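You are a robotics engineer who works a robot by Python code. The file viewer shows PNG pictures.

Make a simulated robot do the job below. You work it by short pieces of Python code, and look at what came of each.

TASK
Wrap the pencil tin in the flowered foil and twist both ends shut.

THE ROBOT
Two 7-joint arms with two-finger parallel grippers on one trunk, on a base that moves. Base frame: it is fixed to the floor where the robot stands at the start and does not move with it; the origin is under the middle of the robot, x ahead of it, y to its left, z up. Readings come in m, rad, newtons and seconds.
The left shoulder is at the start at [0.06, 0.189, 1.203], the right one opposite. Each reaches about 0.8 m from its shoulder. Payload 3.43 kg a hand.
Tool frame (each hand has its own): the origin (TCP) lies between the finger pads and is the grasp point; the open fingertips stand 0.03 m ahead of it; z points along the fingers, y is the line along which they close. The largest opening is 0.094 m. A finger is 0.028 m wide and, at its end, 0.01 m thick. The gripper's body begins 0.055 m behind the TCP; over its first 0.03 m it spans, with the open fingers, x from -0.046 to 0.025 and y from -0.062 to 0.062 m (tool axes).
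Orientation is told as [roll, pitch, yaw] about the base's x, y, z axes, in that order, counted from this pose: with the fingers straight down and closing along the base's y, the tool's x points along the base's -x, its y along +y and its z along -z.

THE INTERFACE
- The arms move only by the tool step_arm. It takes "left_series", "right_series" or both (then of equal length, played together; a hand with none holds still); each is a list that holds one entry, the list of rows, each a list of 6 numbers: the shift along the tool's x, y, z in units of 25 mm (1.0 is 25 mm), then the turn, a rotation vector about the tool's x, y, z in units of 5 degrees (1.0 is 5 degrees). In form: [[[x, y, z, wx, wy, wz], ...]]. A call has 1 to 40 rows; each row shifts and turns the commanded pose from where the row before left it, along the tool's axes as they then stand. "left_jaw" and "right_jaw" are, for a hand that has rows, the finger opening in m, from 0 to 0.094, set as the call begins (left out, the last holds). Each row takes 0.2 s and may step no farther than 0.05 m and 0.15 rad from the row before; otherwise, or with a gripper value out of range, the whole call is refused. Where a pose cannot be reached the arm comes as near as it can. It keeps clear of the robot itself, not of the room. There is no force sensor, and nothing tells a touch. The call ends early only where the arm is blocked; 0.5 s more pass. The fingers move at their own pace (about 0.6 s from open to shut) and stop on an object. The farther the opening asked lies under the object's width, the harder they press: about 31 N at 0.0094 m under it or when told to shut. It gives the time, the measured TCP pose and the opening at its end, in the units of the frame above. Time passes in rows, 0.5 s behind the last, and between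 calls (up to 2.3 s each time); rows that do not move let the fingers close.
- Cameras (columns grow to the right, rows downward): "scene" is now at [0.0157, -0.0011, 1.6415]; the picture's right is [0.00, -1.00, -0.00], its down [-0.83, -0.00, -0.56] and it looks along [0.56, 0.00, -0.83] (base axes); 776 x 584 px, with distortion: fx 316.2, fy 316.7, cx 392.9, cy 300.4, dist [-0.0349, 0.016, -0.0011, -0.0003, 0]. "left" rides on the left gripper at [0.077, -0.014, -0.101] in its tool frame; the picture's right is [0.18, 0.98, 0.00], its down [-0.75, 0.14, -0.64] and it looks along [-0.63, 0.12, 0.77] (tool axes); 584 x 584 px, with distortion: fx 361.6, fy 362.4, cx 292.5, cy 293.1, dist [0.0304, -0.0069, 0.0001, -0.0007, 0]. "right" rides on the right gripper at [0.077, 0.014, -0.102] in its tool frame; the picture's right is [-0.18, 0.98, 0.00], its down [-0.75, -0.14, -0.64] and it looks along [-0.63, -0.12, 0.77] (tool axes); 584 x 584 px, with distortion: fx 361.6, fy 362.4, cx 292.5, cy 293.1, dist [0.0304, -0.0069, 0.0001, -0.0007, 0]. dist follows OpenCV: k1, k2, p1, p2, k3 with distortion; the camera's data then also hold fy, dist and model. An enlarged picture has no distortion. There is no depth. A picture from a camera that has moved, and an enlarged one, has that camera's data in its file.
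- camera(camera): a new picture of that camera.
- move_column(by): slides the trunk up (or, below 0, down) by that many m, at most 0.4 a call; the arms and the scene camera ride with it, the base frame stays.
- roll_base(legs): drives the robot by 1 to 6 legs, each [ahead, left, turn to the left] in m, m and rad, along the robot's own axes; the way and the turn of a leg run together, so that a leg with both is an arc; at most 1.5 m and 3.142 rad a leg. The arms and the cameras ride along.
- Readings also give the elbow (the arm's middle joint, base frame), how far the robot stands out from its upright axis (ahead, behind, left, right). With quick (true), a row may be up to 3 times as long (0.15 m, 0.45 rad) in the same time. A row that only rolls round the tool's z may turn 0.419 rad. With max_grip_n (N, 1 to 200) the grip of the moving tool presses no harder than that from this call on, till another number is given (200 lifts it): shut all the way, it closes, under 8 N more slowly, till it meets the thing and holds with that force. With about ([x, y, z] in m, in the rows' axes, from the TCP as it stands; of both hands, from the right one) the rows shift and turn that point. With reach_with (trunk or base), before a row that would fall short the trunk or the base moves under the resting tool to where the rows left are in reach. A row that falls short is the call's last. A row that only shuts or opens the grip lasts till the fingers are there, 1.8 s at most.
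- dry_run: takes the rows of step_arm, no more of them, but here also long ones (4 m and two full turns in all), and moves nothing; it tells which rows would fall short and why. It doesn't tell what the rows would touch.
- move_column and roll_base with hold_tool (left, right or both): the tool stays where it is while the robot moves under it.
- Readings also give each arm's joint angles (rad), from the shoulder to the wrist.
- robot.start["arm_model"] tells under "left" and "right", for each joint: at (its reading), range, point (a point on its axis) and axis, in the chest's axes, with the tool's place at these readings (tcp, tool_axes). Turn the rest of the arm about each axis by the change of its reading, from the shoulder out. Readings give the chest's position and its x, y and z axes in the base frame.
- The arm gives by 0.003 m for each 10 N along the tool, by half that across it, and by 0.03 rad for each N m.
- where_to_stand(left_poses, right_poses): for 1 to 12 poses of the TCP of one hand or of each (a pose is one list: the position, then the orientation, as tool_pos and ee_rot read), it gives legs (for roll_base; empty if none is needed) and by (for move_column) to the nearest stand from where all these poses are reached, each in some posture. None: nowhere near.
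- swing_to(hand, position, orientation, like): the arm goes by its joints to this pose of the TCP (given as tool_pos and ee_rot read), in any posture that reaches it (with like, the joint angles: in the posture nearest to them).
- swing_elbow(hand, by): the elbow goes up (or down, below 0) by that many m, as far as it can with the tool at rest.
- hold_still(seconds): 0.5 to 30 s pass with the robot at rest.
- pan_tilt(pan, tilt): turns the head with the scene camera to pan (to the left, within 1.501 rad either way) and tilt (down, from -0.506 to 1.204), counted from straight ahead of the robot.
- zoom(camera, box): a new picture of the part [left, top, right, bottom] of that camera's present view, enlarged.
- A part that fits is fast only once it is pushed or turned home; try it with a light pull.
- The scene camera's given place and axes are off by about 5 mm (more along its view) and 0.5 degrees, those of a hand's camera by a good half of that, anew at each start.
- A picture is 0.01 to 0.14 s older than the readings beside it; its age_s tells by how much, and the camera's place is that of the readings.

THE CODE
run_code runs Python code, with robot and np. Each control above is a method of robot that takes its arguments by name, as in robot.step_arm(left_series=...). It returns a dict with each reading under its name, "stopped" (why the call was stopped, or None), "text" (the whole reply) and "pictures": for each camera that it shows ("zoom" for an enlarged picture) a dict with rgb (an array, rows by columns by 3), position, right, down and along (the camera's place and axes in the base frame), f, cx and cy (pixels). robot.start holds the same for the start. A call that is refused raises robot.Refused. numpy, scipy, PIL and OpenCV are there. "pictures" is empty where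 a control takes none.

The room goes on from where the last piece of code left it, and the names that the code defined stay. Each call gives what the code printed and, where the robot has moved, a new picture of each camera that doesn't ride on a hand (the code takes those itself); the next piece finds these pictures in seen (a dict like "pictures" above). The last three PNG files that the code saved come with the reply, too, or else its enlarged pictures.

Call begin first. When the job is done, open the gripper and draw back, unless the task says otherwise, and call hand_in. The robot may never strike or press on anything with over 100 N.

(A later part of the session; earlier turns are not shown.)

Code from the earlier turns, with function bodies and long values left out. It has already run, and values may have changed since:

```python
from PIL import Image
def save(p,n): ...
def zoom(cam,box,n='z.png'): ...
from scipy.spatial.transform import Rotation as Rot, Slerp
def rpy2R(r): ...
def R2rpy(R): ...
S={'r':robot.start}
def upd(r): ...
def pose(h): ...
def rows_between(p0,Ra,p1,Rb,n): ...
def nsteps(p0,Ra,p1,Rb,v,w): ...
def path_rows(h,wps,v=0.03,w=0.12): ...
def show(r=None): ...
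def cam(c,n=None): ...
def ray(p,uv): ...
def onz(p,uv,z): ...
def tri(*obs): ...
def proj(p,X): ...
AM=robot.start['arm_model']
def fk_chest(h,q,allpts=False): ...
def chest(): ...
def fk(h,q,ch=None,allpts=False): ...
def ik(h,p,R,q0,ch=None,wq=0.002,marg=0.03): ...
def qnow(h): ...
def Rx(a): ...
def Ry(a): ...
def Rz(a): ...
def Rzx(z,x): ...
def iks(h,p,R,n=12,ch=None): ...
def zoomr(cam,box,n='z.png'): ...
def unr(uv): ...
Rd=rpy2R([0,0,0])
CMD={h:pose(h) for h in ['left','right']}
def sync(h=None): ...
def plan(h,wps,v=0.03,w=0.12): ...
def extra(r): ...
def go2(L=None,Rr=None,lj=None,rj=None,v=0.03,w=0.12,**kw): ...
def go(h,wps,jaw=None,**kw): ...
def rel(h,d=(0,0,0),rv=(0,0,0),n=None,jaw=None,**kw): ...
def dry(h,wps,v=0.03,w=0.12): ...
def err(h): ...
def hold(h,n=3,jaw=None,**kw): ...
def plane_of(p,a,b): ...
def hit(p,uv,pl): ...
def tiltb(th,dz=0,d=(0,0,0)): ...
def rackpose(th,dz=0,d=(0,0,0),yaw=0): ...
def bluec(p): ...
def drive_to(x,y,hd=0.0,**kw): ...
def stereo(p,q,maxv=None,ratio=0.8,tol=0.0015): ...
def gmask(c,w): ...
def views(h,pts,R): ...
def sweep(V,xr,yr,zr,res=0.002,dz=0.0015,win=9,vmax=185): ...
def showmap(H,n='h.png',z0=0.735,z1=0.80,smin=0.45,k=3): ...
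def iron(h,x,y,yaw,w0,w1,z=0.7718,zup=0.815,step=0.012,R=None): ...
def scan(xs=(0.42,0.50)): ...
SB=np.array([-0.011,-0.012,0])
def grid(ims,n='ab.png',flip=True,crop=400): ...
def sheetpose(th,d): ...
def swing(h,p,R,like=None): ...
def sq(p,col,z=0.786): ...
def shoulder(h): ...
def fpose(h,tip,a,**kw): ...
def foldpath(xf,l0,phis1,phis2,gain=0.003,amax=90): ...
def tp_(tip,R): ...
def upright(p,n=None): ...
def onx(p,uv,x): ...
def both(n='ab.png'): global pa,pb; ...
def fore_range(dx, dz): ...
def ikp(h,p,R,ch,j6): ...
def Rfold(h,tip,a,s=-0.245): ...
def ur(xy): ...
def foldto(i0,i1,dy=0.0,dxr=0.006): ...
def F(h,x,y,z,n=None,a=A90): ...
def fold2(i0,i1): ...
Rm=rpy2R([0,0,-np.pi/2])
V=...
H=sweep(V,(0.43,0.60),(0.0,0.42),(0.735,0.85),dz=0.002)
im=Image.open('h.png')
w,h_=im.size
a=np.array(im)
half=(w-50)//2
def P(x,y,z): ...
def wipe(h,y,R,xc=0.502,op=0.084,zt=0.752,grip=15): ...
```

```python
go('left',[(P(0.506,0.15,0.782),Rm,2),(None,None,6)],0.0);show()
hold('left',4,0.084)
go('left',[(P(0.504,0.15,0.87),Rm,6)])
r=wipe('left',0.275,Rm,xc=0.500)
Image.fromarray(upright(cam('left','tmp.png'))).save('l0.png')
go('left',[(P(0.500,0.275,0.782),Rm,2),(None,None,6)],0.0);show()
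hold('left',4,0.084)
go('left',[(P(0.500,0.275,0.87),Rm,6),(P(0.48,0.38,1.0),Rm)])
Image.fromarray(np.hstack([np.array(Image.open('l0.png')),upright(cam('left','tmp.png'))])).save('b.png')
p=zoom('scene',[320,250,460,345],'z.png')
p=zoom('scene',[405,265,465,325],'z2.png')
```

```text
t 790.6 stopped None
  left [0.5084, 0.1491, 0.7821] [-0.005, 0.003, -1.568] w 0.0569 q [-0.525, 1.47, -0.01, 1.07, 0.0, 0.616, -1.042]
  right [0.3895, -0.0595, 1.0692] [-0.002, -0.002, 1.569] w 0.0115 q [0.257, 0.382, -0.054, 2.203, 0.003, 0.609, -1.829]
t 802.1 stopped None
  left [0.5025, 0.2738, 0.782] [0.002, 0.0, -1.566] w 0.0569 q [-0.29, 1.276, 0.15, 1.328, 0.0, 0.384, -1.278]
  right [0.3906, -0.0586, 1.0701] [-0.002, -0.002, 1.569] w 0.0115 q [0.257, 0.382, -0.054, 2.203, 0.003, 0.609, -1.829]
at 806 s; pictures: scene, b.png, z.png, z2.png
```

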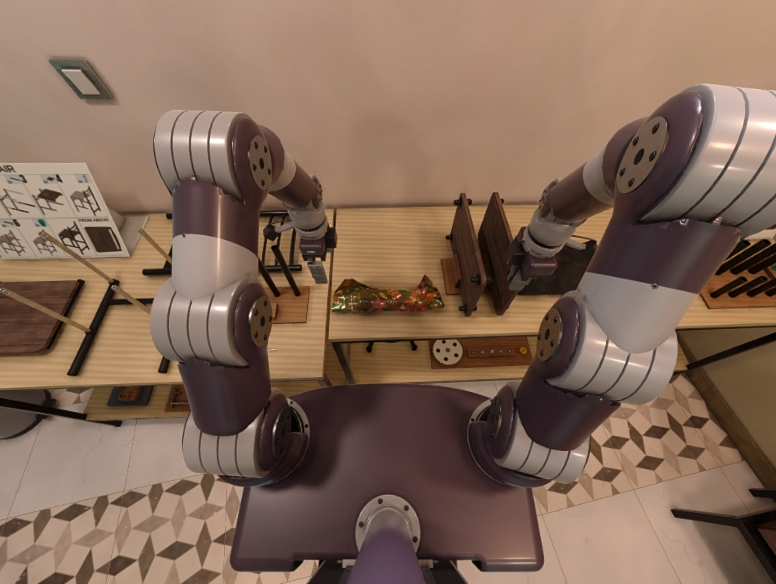

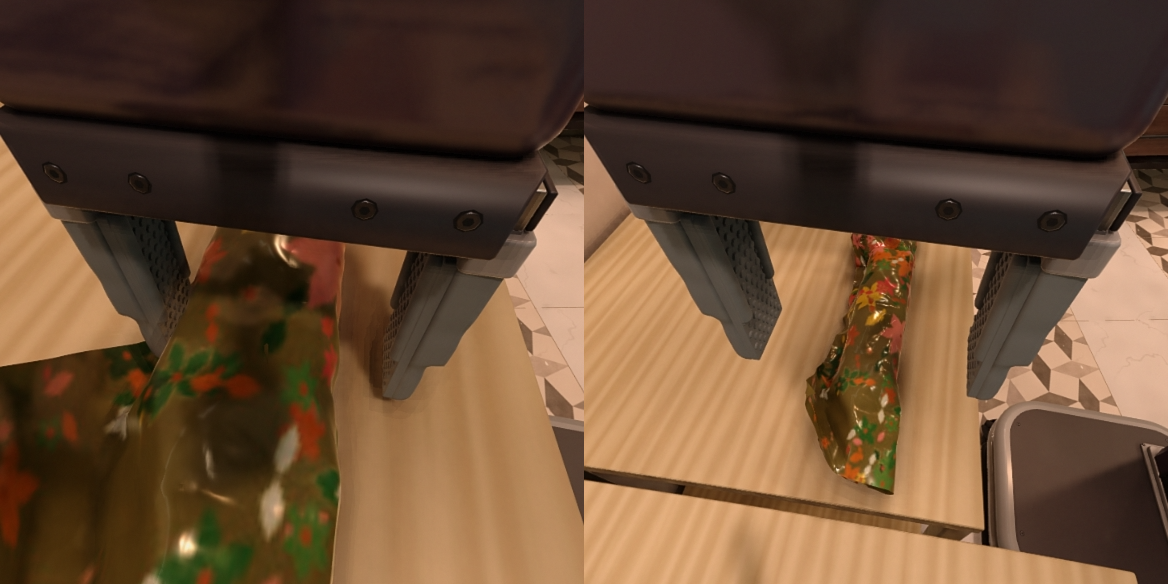

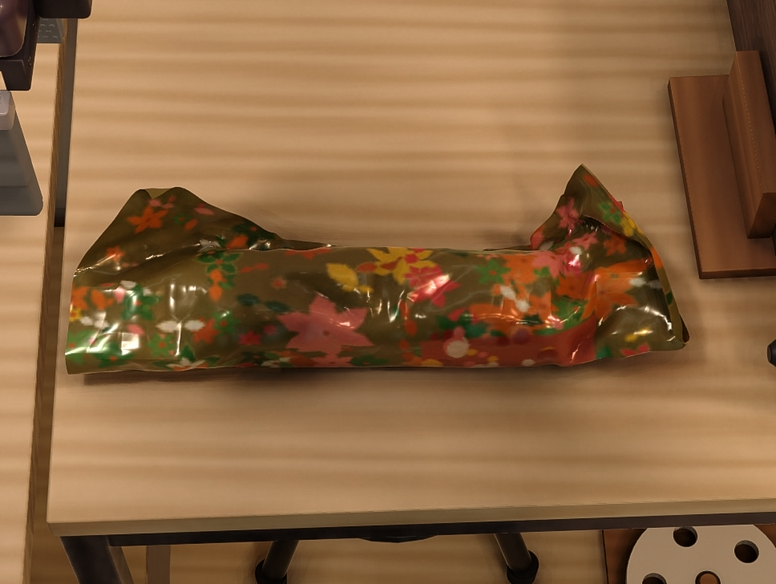

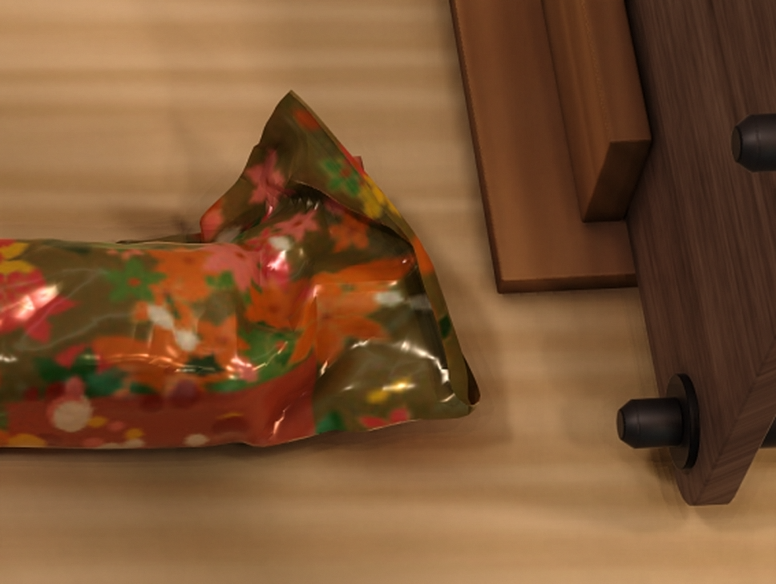

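```python
print(AM['right']['range'],AM['left']['range'])
print(S['r']['chest position'])
def roll(R,a): return R@Rz(a)
for dzc in (0.0,0.2):
  for z in (0.9,0.95):
    for th in (90,75,60):
        u=np.array([np.cos(np.radians(th)),np.sin(np.radians(th)),0]);c=P(0.47,0.25,z)
        R0=Rzx(u,[0,0,1])
        if dzc==0:
            q,e1,e2=ik('right',c-0.18*u,R0,[0.2,0.9,0,1.4,-1.5*-1,-1.4,0]);print(z,th,q.round(2),round(e1,4),round(e2,3))
            q,e1,e2=ik('right',c-0.18*u,R0,[0.2,0.9,0,1.4,-1.5,-1.4,0]);print(z,th,q.round(2),round(e1,4),round(e2,3))
```

```text
[[-2.25147, 2.25147], [-0.31416, 2.70526], [-0.45379, 1.65806], [0.03491, 2.56563], [-2.86234, 2.86234], [-2.00713, 0.95993], [-3.00197, 3.00197]] [[-2.25147, 2.25147], [-0.31416, 2.70526], [-0.45379, 1.65806], [0.03491, 2.56563], [-2.86234, 2.86234], [-2.00713, 0.95993], [-3.00197, 3.00197]]
[0.0132, 0.2131, 1.1903]
0.9 90 [ 0.28  1.27 -0.21  1.97  1.37  0.93  0.08] 0.0204 0.676
0.9 90 [ 0.38  1.42  0.41  0.95 -1.93 -1.7  -2.81] 0.0 0.0
0.9 75 [ 0.35  1.24 -0.2   2.16  1.51  0.93 -0.07] 0.0076 0.637
0.9 75 [ 0.46  1.02  1.1   0.84 -1.76 -1.6  -2.97] 0.0001 0.0
0.9 60 [0.27 0.12 1.63 1.25 1.77 0.93 0.16] 0.0201 0.607
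0.9 60 [ 0.49  0.78  1.63  0.63 -1.59 -1.58 -2.97] 0.0107 0.087
0.95 90 [ 0.27  1.12 -0.21  2.07  1.38  0.93  0.13] 0.022 0.687
0.95 90 [ 0.38  1.22  0.47  1.1  -1.93 -1.7  -2.81] 0.0 0.0
0.95 75 [ 0.34  1.06 -0.17  2.25  1.52  0.93 -0.01] 0.0052 0.642
0.95 75 [ 0.46  0.82  1.11  1.04 -1.76 -1.6  -2.97] 0.0001 0.0
0.95 60 [ 0.25 -0.16  1.63  1.44  1.79  0.93  0.24] 0.0249 0.581
0.95 60 [ 0.49  0.49  1.63  0.93 -1.59 -1.56 -2.97] 0.0103 0.088
at 806 s; pictures: none, as the robot has not moved
```

```python
go('left',[(P(0.502,0.207,0.87),Rm)],0.09)
go('left',[(P(0.502,0.207,0.780),Rm,10)])
Image.fromarray(upright(cam('left','tmp.png'))).save('l0.png')
hold('left',8,0.0,max_grip_n=35);show()
go('left',[(P(0.502,0.215,0.80),Rm,5),(P(0.49,0.25,0.86),Rm,6)])
show()
Image.fromarray(np.hstack([np.array(Image.open('l0.png')),upright(cam('left','tmp.png'))])).save('b.png')
p=zoom('scene',[300,240,460,355],'z.png')
```

```text
t 812.8 stopped None
  left [0.5043, 0.2058, 0.7825] [0.002, 0.0, -1.57] w 0.0561 q [-0.428, 1.321, 0.152, 1.175, -0.002, 0.489, -1.143]
  right [0.3906, -0.0587, 1.0701] [-0.002, -0.002, 1.569] w 0.0115 q [0.257, 0.38, -0.054, 2.203, 0.003, 0.609, -1.829]
t 815.5 stopped None
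  left [0.491, 0.2478, 0.8604] [0.0, 0.002, -1.57] w 0.0561 q [-0.351, 1.03, 0.187, 1.478, -0.002, 0.445, -1.218]
  right [0.3903, -0.0584, 1.0703] [-0.002, -0.002, 1.569] w 0.0115 q [0.258, 0.379, -0.051, 2.201, 0.003, 0.609, -1.829]
at 817 s; pictures: scene, tmp.png, b.png, z.png
```

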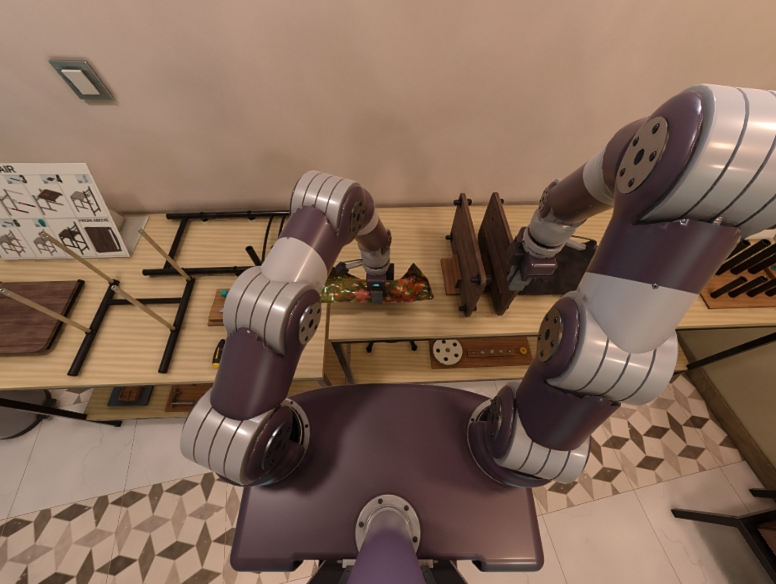

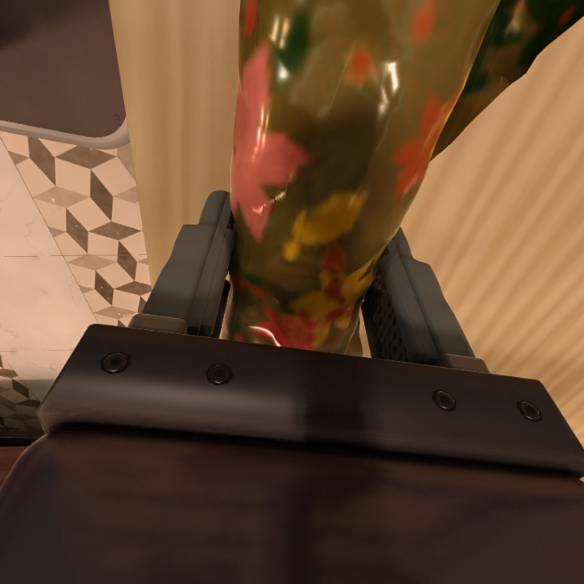

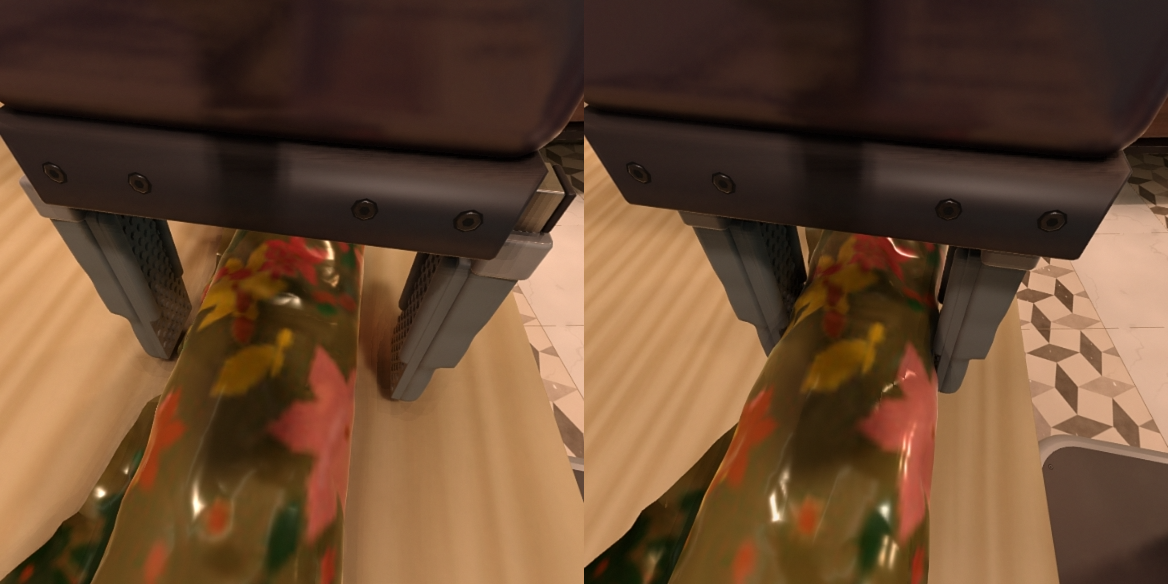

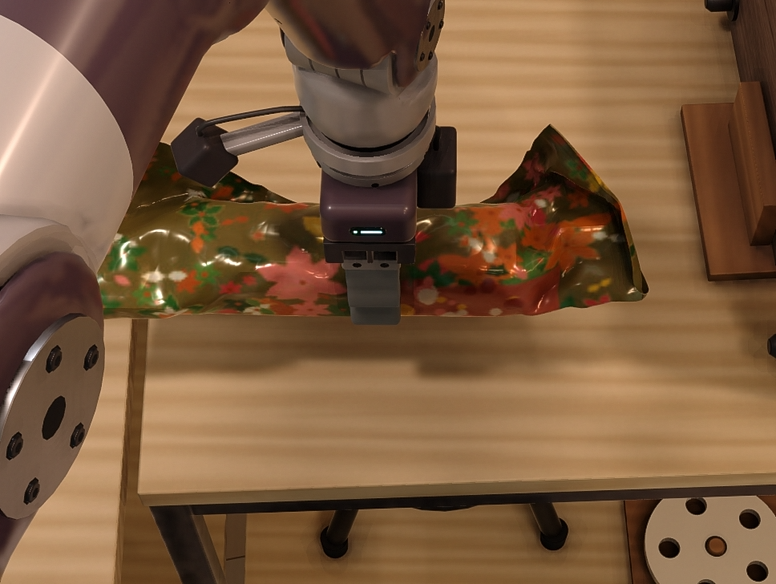

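```python
r=upd(robot.move_column(by=0.2));sync();print(extra(r))
go('left',[(P(0.46,0.33,1.128),Rm)])
show()
RT=Rzx([0,1,0],[0,0,1])
pt=P(0.45,0.0,1.13)
q,e1,e2=ik('right',pt,RT,[0.38,1.3,0.45,1.0,-1.93,-1.7,-2.81]);print(q.round(2),e1,e2)
r=swing('right',pt,RT,like=q);show()
p=zoom('scene',[300,240,500,390],'z.png')
Image.fromarray(upright(cam('right','tmp.png'))).save('r.png')
```

```text
[]
!! None ['left hand out of reach, approached as far as the arm can: row 7 (row 7: joint 6 at its end (1 is at the shoulder); short by 0.005 m and 0.105 rad)']
t 822.6 stopped None
  left [0.4748, 0.2672, 1.0795] [-0.507, -0.145, -1.058] w 0.0564 q [-0.131, 1.182, 0.044, 1.363, 0.499, 0.96, -1.34]
  right [0.3909, -0.0579, 1.2695] [-0.002, -0.002, 1.569] w 0.0115 q [0.258, 0.372, -0.045, 2.199, 0.003, 0.613, -1.829]
[ 0.55  1.31  0.44  0.99 -2.08 -1.77 -2.8 ] 3.1964029659659717e-06 1.2936500481063515e-05
Traceback (most recent call last):
  File "code138", line 7, in <module>
    r=swing('right',pt,RT,like=q);show()
  File "code82", line 9, in swing
    r=upd(robot.swing_to(**kw));print(extra(r),r['stopped']);sync(h);return r
          ~~~~~~~~~~~~~~^^^^^^
Refused: it found no way there; nothing moved
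at 823 s; pictures: scene
```

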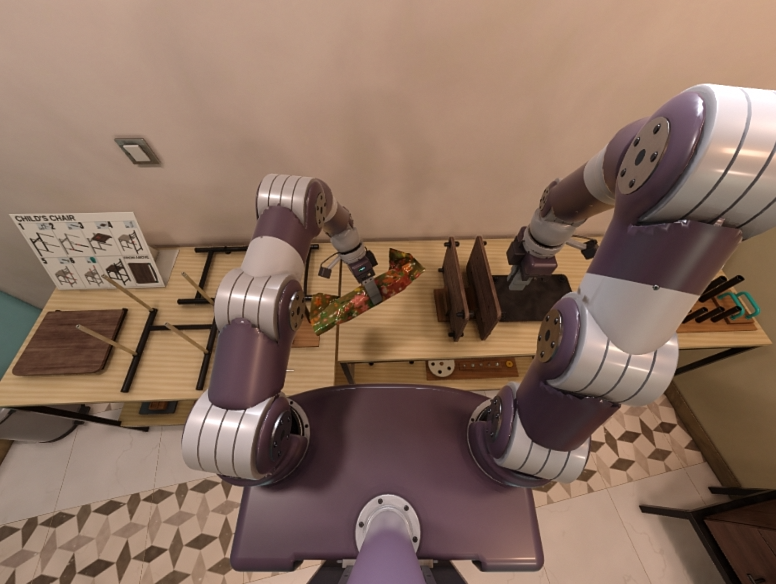

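```python
R0=np.diag([-1.,1,-1])
import types,builtins
G=globals();use={}
for k,f in list(G.items()):
    if isinstance(f,types.FunctionType):
        def names(co):
            s=set(co.co_names)
            for c_ in co.co_consts:
                if isinstance(c_,types.CodeType): s|=names(c_)
            return s
        for n in names(f.__code__):
            if n in G and not isinstance(G[n],(types.FunctionType,types.ModuleType,type)): use.setdefault(n,[]).append(k)
print(use)
print(Rd.round(2),np.allclose(rpy2R([0,0,0]),Rd))
sync();print(CMD['left'][1].round(2),fk('left',qnow('left'))[1].round(2))
print(CMD['right'][1].round(2),fk('right',qnow('right'))[1].round(2))
```

```text
{'robot': ['zoom', 'dry', 'cam', 'zoomr', 'go2', 'drive_to', 'swing', 'both'], 'R0': ['rpy2R', 'R2rpy'], 'S': ['upd', 'pose', 'show', 'chest', 'qnow', 'drive_to', 'iron', 'foldto', 'fold2'], 'AM': ['fk_chest', 'ik', 'iks', 'shoulder', 'fore_range', 'ikp'], 'x': ['ik', 'ikp'], 'rng': ['iks'], 'CMD': ['rel', 'sync', 'plan', 'go2', 'err'], 'STD': ['extra', 'f'], 'piv': ['tiltb', 'rackpose'], 'Pb0': ['tiltb'], 'Rb0': ['tiltb'], 'ay': ['tiltb'], 'pt': ['stereo'], 'sift': ['stereo'], 'Rs': ['scan'], 'TC0': ['sheetpose'], 'G0': ['sheetpose'], 'RA0': ['sheetpose'], 'pa': ['both'], 'pb': ['both'], 'FP': ['foldto'], 'YR': ['foldto', 'fold2'], 'YL': ['foldto', 'fold2'], 'FR': ['fold2'], 'FL': ['fold2']}
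[[-1.  0.  0.]
 [ 0.  1.  0.]
 [ 0.  0. -1.]] True
[[-0.49  0.8  -0.36]
 [ 0.86  0.37 -0.35]
 [-0.14 -0.48 -0.87]] [[-0.49  0.8  -0.36]
 [ 0.86  0.37 -0.35]
 [-0.15 -0.48 -0.87]]
[[-0. -1.  0.]
 [-1.  0.  0.]
 [-0. -0. -1.]] [[-0. -1.  0.]
 [-1.  0.  0.]
 [-0. -0. -1.]]
at 823 s; pictures: none, as the robot has not moved
```

```python
def rpy2R(r,_R0=np.diag([-1.,1,-1])): return Rot.from_euler('xyz',r).as_matrix()@_R0
def R2rpy(R,_R0=np.diag([-1.,1,-1])): return Rot.from_matrix(R@_R0.T).as_euler('xyz')
sync()
go('left',[(P(0.47,0.29,1.10),Rm),(P(0.46,0.33,1.128),Rm)])
show()
RT=Rzx([0,1,0],[0,0,1]); print(R2rpy(RT),np.abs(rpy2R(R2rpy(RT))-RT).max())
p=zoom('scene',[270,240,470,390],'z.png')
```

```text
t 824.8 stopped None
  left [0.4599, 0.33, 1.1285] [-0.005, 0.002, -1.571] w 0.0564 q [-0.182, 0.787, 0.122, 1.841, -0.002, 0.394, -1.389]
  right [0.3911, -0.059, 1.2703] [-0.004, -0.002, 1.569] w 0.0115 q [0.257, 0.361, -0.03, 2.189, 0.003, 0.616, -1.827]
solution.py:74: UserWarning: Gimbal lock detected. Setting third angle to zero since it is not possible to uniquely determine all angles.
[1.5708 1.5708 0.    ] 2.220446049250313e-16
at 825 s; pictures: scene, z.png
```

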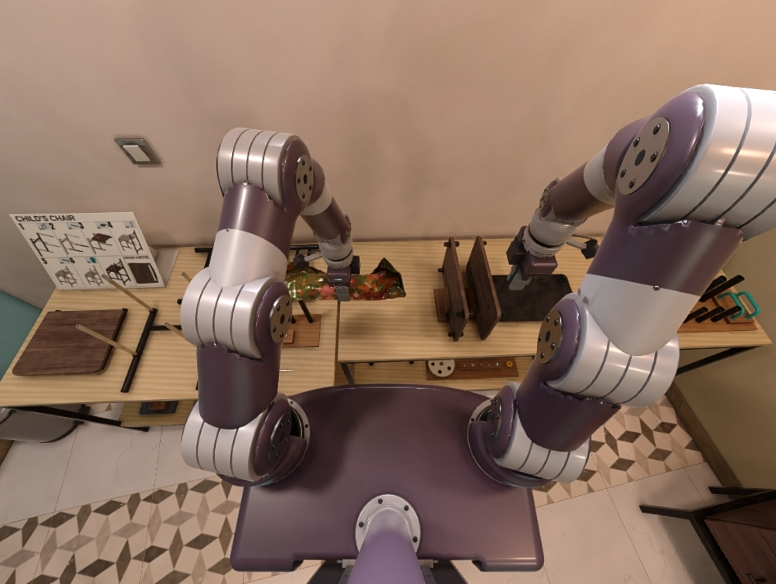

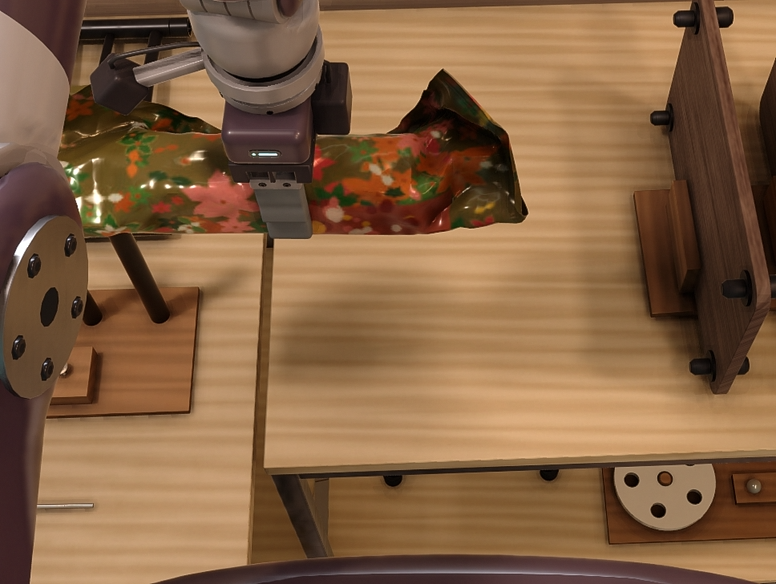

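```python
import warnings;warnings.filterwarnings('ignore')
p_=P(0.45,-0.05,1.2)
q_,e1,e2=ik('right',p_,RT,[0.55,1.2,0.45,1.0,-2.0,-1.7,-2.8]);print(q_.round(2),e1,e2)
r=swing('right',p_,RT,like=q_);show()
hold('right',4,0.094)
p=zoom('scene',[270,240,470,390],'z.png')
Image.fromarray(upright(cam('right','tmp.png'))).save('r.png')
```

```text
[ 0.64  1.16  0.43  1.03 -2.14 -1.87 -2.7 ] 2.763018419896685e-06 1.9164804453680073e-05
[] None
t 828.1 stopped None
  left [0.4596, 0.3296, 1.1294] [-0.003, 0.002, -1.569] w 0.0564 q [-0.182, 0.812, 0.056, 1.885, 0.0, 0.391, -1.389]
  right [0.4496, -0.0504, 1.199] [-0.458, 1.567, -2.029] w 0.0115 q [0.641, 1.147, 0.403, 1.079, -2.145, -1.862, -2.716]
at 830 s; pictures: scene, z.png, tmp.png, r.png
```

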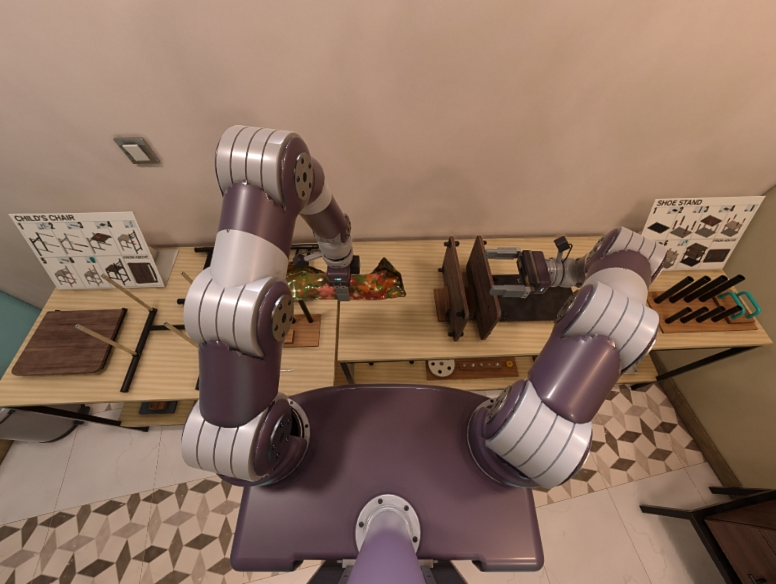

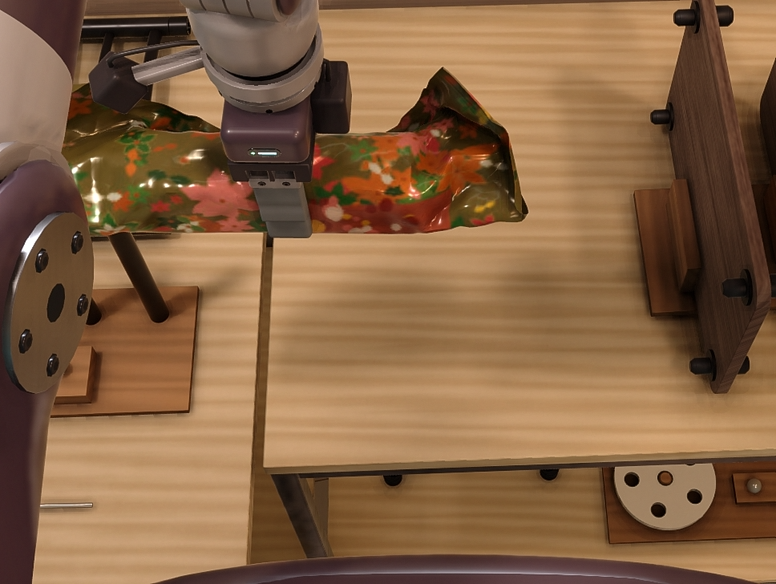

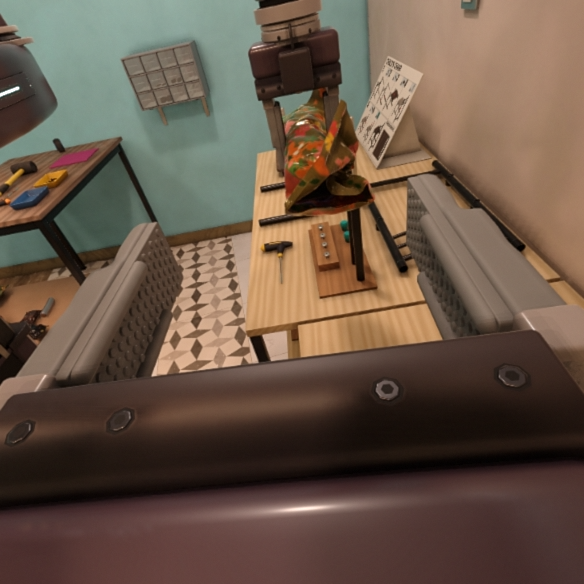

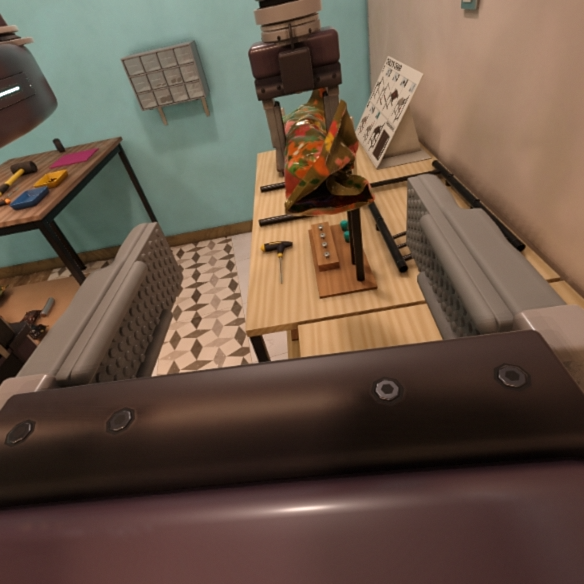

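```python
def proj(p,X):
    c=(np.array(X)-p['position'])@np.array([p['right'],p['down'],p['along']]).T
    x,y=c[0]/c[2],c[1]/c[2];d=p.get('dist',[0,0]) or [0,0];r2=x*x+y*y;k=1+d[0]*r2+d[1]*r2*r2
    return np.array([x*k*p['f']+p['cx'],y*k*p.get('fy',p['f'])+p['cy']]),c[2]
def look(cn,X,rad):
    p=robot.camera(camera=cn)['pictures'][cn];uv,dz=proj(p,X);Hh,Ww=p['rgb'].shape[:2]
    s=int(min(rad/dz*p['f'],Hh/2-1));sx=int(s*Ww/Hh)
    u0=int(np.clip(uv[0]-sx,0,Ww-2*sx));v0=int(np.clip(uv[1]-s,0,Hh-2*s))
    return robot.zoom(camera=cn,box=[u0,v0,u0+2*sx,v0+2*s])['pictures']['zoom']
def sheet(ps,n,up=True):
    ims=[(upright(p) if (up and p['rgb'].shape[0]==p['rgb'].shape[1]) else p['rgb']) for p in ps]
    Image.fromarray(np.hstack(ims)).save(n)
CMD['right']=(CMD['right'][0],RT)
E=P(0.465,0.17,1.115)
go('right',[(P(0.45,0.06,1.13),RT)]);v1=look('right',E,0.075)
go('right',[(P(0.46,0.07,1.07),Rx(0.25)@RT)]);v2=look('right',E,0.075)
show()
sheet([v1,v2],'b.png')
v3=look('scene',E,0.08);sheet([v3],'z.png')
```

```text
Traceback (most recent call last):
  File "code143", line 15, in <module>
    go('right',[(P(0.45,0.06,1.13),RT)]);v1=look('right',E,0.075)
                                            ~~~~^^^^^^^^^^^^^^^^^
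  File "code143", line 6, in look
    p=robot.camera(camera=cn)['pictures'][cn];uv,dz=proj(p,X);Hh,Ww=p['rgb'].shape[:2]
                                                    ~~~~^^^^^
  File "code143", line 3, in proj
    x,y=c[0]/c[2],c[1]/c[2];d=p.get('dist',[0,0]) or [0,0];r2=x*x+y*y;k=1+d[0]*r2+d[1]*r2*r2
                              ^^^^^^^^^^^^^^^^^^^^^^^^^^^^
ValueError: The truth value of an array with more than one element is ambiguous. Use a.any() or a.all()
at 832 s; pictures: scene
```

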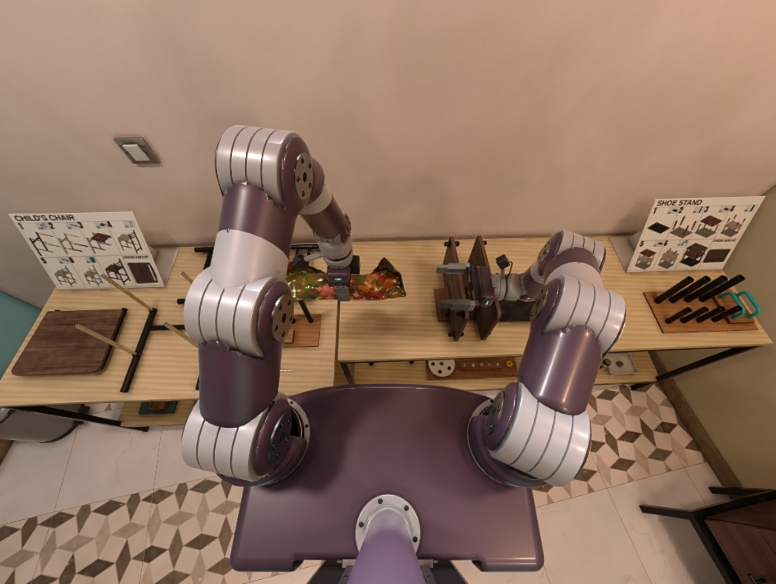

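```python
def proj(p,X):
    c=(np.array(X)-p['position'])@np.array([p['right'],p['down'],p['along']]).T
    x,y=c[0]/c[2],c[1]/c[2];d=p.get('dist');d=[0,0] if d is None else d;r2=x*x+y*y;k=1+d[0]*r2+d[1]*r2*r2
    return np.array([x*k*p['f']+p['cx'],y*k*p.get('fy',p['f'])+p['cy']]),c[2]
v1=look('right',E,0.075)
HC=P(0.46,0.33,1.128)
go2([(HC,Rx(-0.3)@Rm)],[(P(0.45,0.07,1.16),RT)])
E2=HC+Rx(-0.3)@(E-HC)
v2=look('right',E2,0.075)
go2([(HC,Rm)],[(P(0.45,0.06,1.13),RT)])
sheet([v1,v2],'b.png')
v3=look('scene',E,0.08);sheet([v3],'z.png');show()
```

```text
t 833.7 stopped None
  left [0.46, 0.3303, 1.1297] [-0.001, 0.002, -1.569] w 0.0564 q [-0.182, 0.813, 0.052, 1.89, 0.0, 0.386, -1.389]
  right [0.4499, 0.0593, 1.1306] [-2.751, 1.567, 1.959] w 0.094 q [0.421, 1.215, 0.527, 1.101, -1.974, -1.693, -2.869]
at 834 s; pictures: scene, b.png, z.png
```

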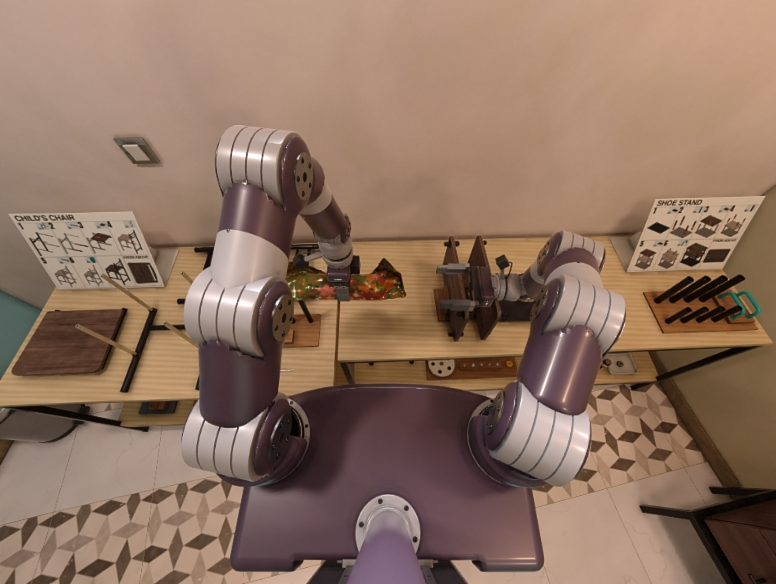

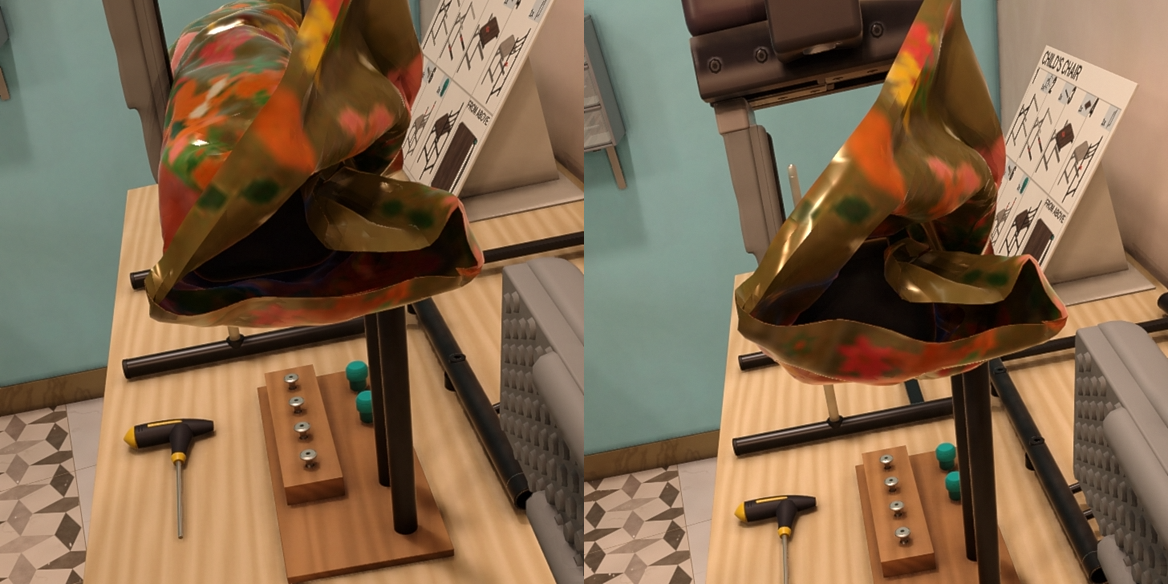

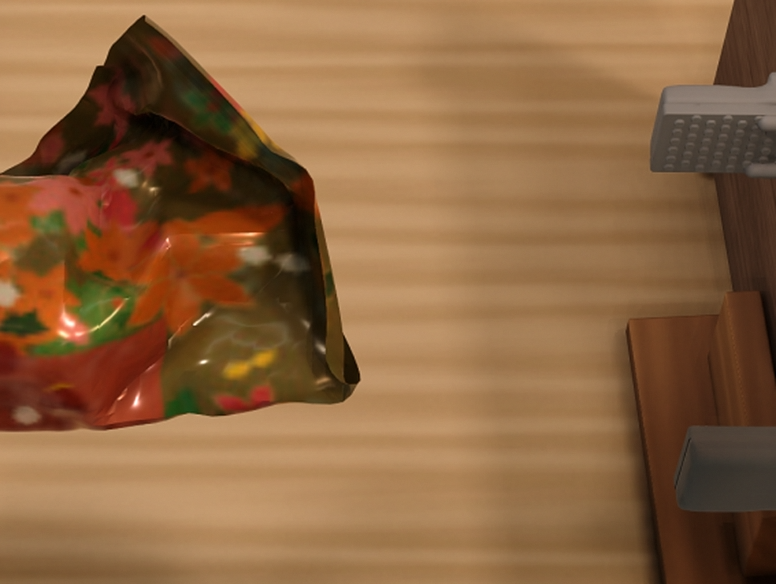

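```python
def PF():
    p,R=CMD['left'];Q=R@Rm.T;return p+Q@np.array([0,0,-0.018]),Q
def W(v): c_,Q=PF();return c_+Q@np.array(v,float)
def toP(X): c_,Q=PF();return Q.T@(np.array(X)-c_)
HC2=P(0.53,0.265,1.128);RH2=Rz(-np.pi/2)@Rm
RC=Rzx([0,1,0],[1,0,0])
Lw=[(P(0.50,0.31,1.128),Rz(-np.pi/4)@Rm),(HC2,RH2)]
Rw=[(P(0.44,0.06,1.13),RC),(P(0.43,0.11,1.115),RC)]
if dry('left',Lw) and dry('right',Rw): go2(Lw,Rw)
show()
v1=look('right',W([0.01,-0.13,0.01]),0.085);sheet([v1],'b.png')
v3=look('scene',W([0,-0.12,0]),0.10);sheet([v3],'z.png')
```

```text
left 14 every row is in reach
right 16 every row is in reach
t 838.0 stopped None
  left [0.5285, 0.2661, 1.1279] [0.0, -0.005, -3.139] w 0.0564 q [-0.29, 1.007, -0.019, 1.513, -0.002, 0.644, -2.85]
  right [0.4309, 0.1102, 1.1169] [-1.571, 0.001, 3.138] w 0.094 q [0.319, 1.246, 0.464, 1.293, -1.881, -1.613, -1.442]
at 838 s; pictures: scene, b.png, z.png
```

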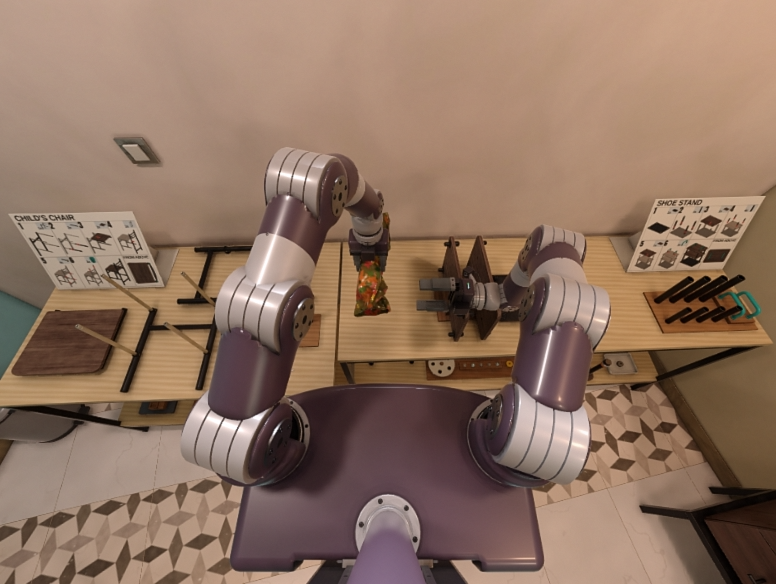

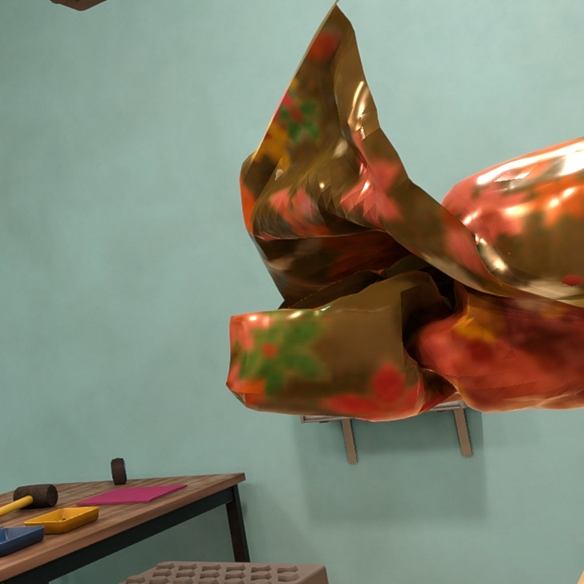

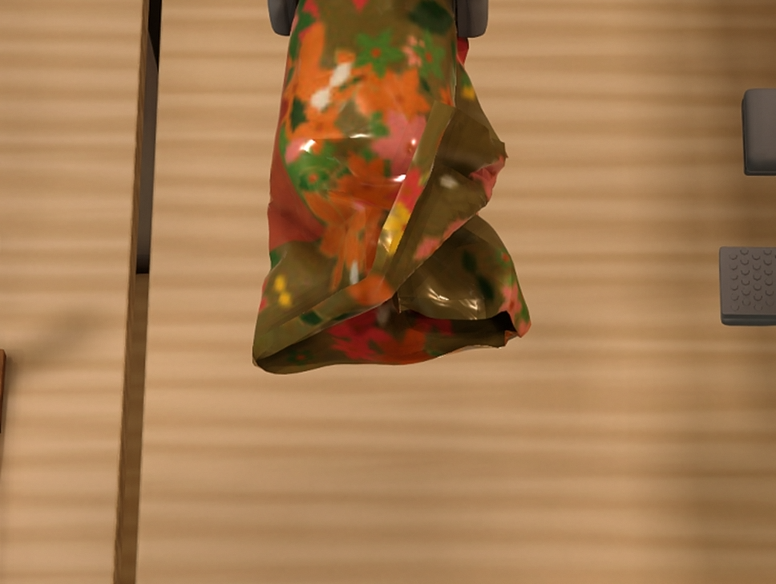

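```python
def unup(p,xy):
    n=p['rgb'].shape[0];idx=np.dstack(np.meshgrid(np.arange(n),np.arange(n)))
    for k in range(4):
        if np.array_equal(np.rot90(p['rgb'],k),upright(p)): return np.rot90(idx,k)[int(xy[1]),int(xy[0])].astype(float)
v3b=dict(v3);v3b['position']=np.array(v3['position'])+np.array(SB)*0
for nm,a,b in [('peak',(337,3),(447,103)),('f1 corner top',(231,317),(510,318)),('far low corner',(227,385),(522,337)),('long edge kink',(380,128),(507,155))]:
    X,e=tri((v1,unup(v1,a)),(v3b,b));print(nm,toP(X).round(3),e)
print(proj(v3,W([0.033,0,-0.012])),proj(v3,W([-0.033,0,-0.012])),proj(v3,W([0.033,-0.014,-0.012])))
```

```text
peak [ 0.021 -0.098  0.084] [0.0008, 0.0008]
f1 corner top [ 0.041 -0.133  0.005] [0.0011, 0.0011]
far low corner [ 0.046 -0.133 -0.011] [0.0027, 0.0027]
long edge kink [ 0.039 -0.089  0.042] [0.0012, 0.0012]
(array([493.5429,  25.3032]), np.float64(0.8774505000000001)) (array([315.7351,  25.1651]), np.float64(0.8775363000000002)) (array([493.0831,  56.5747]), np.float64(0.8705317000000001))
at 838 s; pictures: none, as the robot has not moved
```

```python
print(v3['f'],v3['position'],v1['position'],v1['f'])
go('right',[(P(0.37,0.11,1.125),RC)])
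v2=look('right',W([0.01,-0.12,0.02]),0.10)
go('right',[(P(0.33,0.13,1.125),RC)])
v4=look('right',W([0.01,-0.12,0.02]),0.10)
sheet([v2,v4],'b.png')
for uv in [(255,365),(522,337),(350,190),(472,35),(278,35)]:
    o,d=ray(v3,uv);o=o+np.array(SB);print(uv,[toP(o+d*(z_-o[2])/d[2]).round(3) for z_ in (1.095,1.11,1.13)])
```

```text
2364.2 [0.024  0.2118 1.8196] [0.5082 0.0095 1.1031] 897.5
(255, 365) [array([-0.035, -0.151, -0.015]), array([-0.033, -0.158,  0.   ]), array([-0.03 , -0.168,  0.02 ])]
(522, 337) [array([ 0.056, -0.14 , -0.015]), array([ 0.057, -0.148,  0.   ]), array([ 0.057, -0.158,  0.02 ])]
(350, 190) [array([-0.006, -0.081, -0.015]), array([-0.004, -0.09 ,  0.   ]), array([-0.002, -0.102,  0.02 ])]
(472, 35) [array([ 0.037, -0.013, -0.015]), array([ 0.038, -0.024,  0.   ]), array([ 0.038, -0.038,  0.02 ])]
(278, 35) [array([-0.035, -0.013, -0.015]), array([-0.033, -0.024,  0.   ]), array([-0.03 , -0.038,  0.02 ])]
at 840 s; pictures: scene, b.png
```

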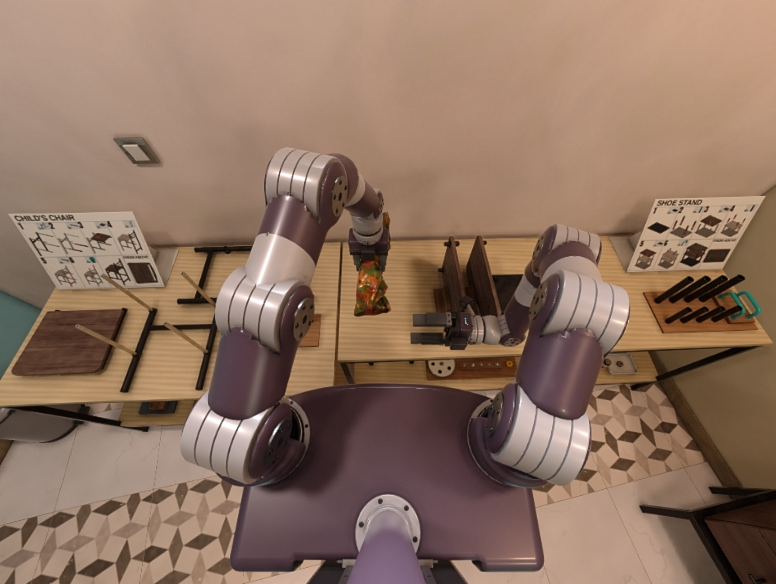

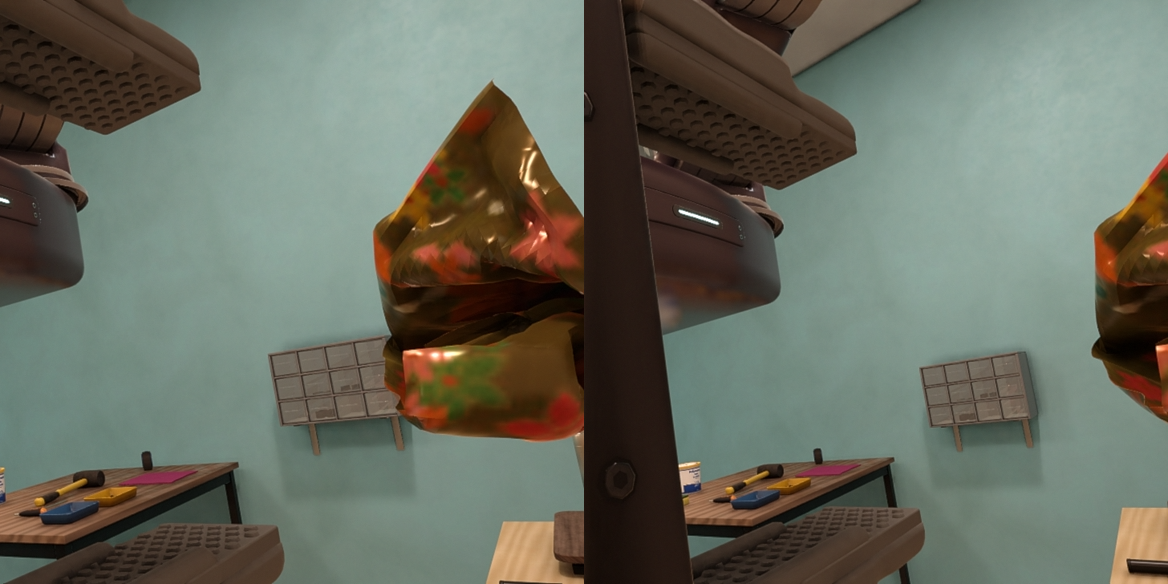

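```python
for nm,a,b in [('peak',(337,3),(492,81)),('f1 corner top',(231,317),(404,350)),('far low corner',(227,385),(398,405)),('knee',(241,170),(375,226))]:
    X,e=tri((v1,unup(v1,a)),(v2,unup(v2,b)));print(nm,toP(X).round(3),e)
# tin end on far face
for a in [(445,205),(465,300),(470,408)]:
    o,d=ray(v1,unup(v1,a));c_,Q=PF();o_=Q.T@(o-c_);d_=Q.T@d
    print(a,[(o_+d_*(x_-o_[0])/d_[0]).round(3) for x_ in (0.028,0.01)])
```

```text
peak [ 0.034 -0.094  0.078] [0.0007, 0.0007]
f1 corner top [ 0.053 -0.128  0.003] [0.0007, 0.0007]
far low corner [ 0.051 -0.133 -0.013] [0.0002, 0.0002]
knee [ 0.011 -0.139  0.049] [0.0003, 0.0003]
(445, 205) [array([ 0.028, -0.08 ,  0.023]), array([ 0.01 , -0.085,  0.025])]
(465, 300) [array([ 0.028, -0.08 , -0.   ]), array([ 0.01 , -0.085,  0.   ])]
(470, 408) [array([ 0.028, -0.084, -0.025]), array([ 0.01 , -0.088, -0.027])]
at 840 s; pictures: none, as the robot has not moved
```

```python
def comb(y,z=0.0,tx=-0.012,n=None):
    p_=W([tx+0.03,y,z]);return (p_,RC,n) if n else (p_,RC)
r=go('right',[comb(-0.058,0.004,0.10)],0.076)
r=go('right',[comb(-0.058,0.004,0.04,5),comb(-0.058,0.004,-0.012,6)])
show()
sheet([cam('right','tmp.png')],'b.png');sheet([look('scene',W([0,-0.10,0]),0.11)],'z.png')
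```

```text
t 844.9 stopped None
  left [0.53, 0.2665, 1.1282] [0.0, -0.005, -3.139] w 0.0564 q [-0.29, 1.007, -0.021, 1.511, -0.002, 0.648, -2.85]
  right [0.4714, 0.2472, 1.1138] [-1.567, -0.001, -3.141] w 0.0761 q [-0.045, 1.285, 0.443, 1.187, -1.527, -1.557, -1.344]
at 845 s; pictures: scene, tmp.png, b.png, z.png
```

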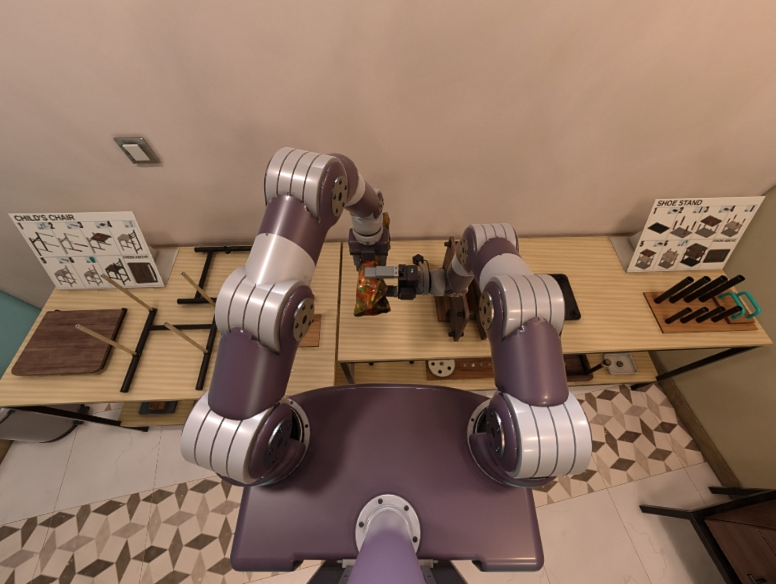

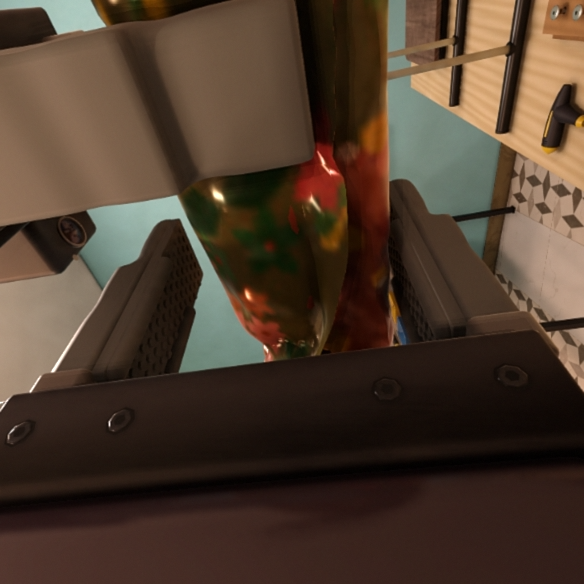

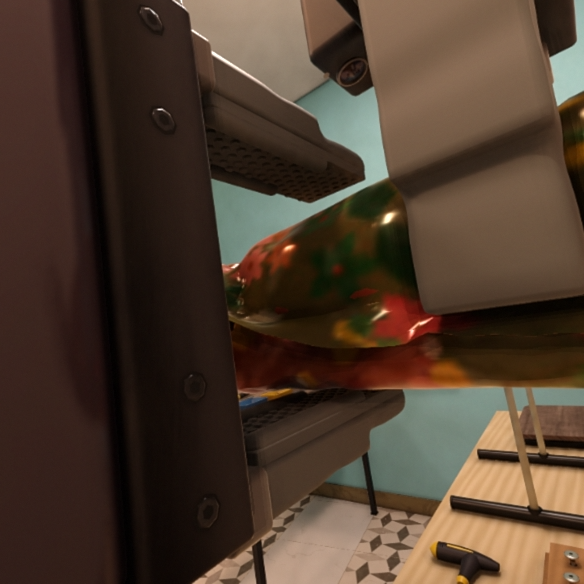

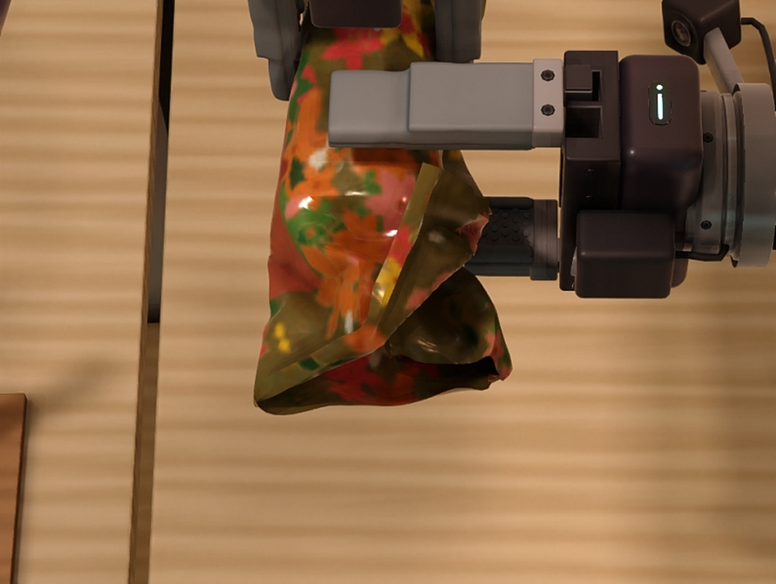

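```python
go('right',[comb(-0.062,0.0,n=3)],0.064,max_grip_n=6)
go('right',[comb(-0.108,0.0,n=12)])
a1=look('scene',W([0,-0.12,0]),0.09)
go('right',[comb(-0.112,-0.002,n=4)],0.04)
go('right',[comb(-0.120,-0.002,n=4)],0.022)
a2=look('scene',W([0,-0.12,0]),0.09)
show();sheet([a1,a2],'z.png');sheet([robot.camera(camera='right')['pictures']['right']],'b.png')
```

```text
t 851.8 stopped None
  left [0.53, 0.2663, 1.1282] [0.0, -0.005, -3.139] w 0.0564 q [-0.29, 1.009, -0.021, 1.51, -0.002, 0.648, -2.852]
  right [0.4111, 0.2479, 1.1094] [-1.571, -0.002, -3.138] w 0.0278 q [-0.056, 1.192, 0.581, 1.342, -1.518, -1.569, -1.545]
at 852 s; pictures: scene, z.png, b.png
```

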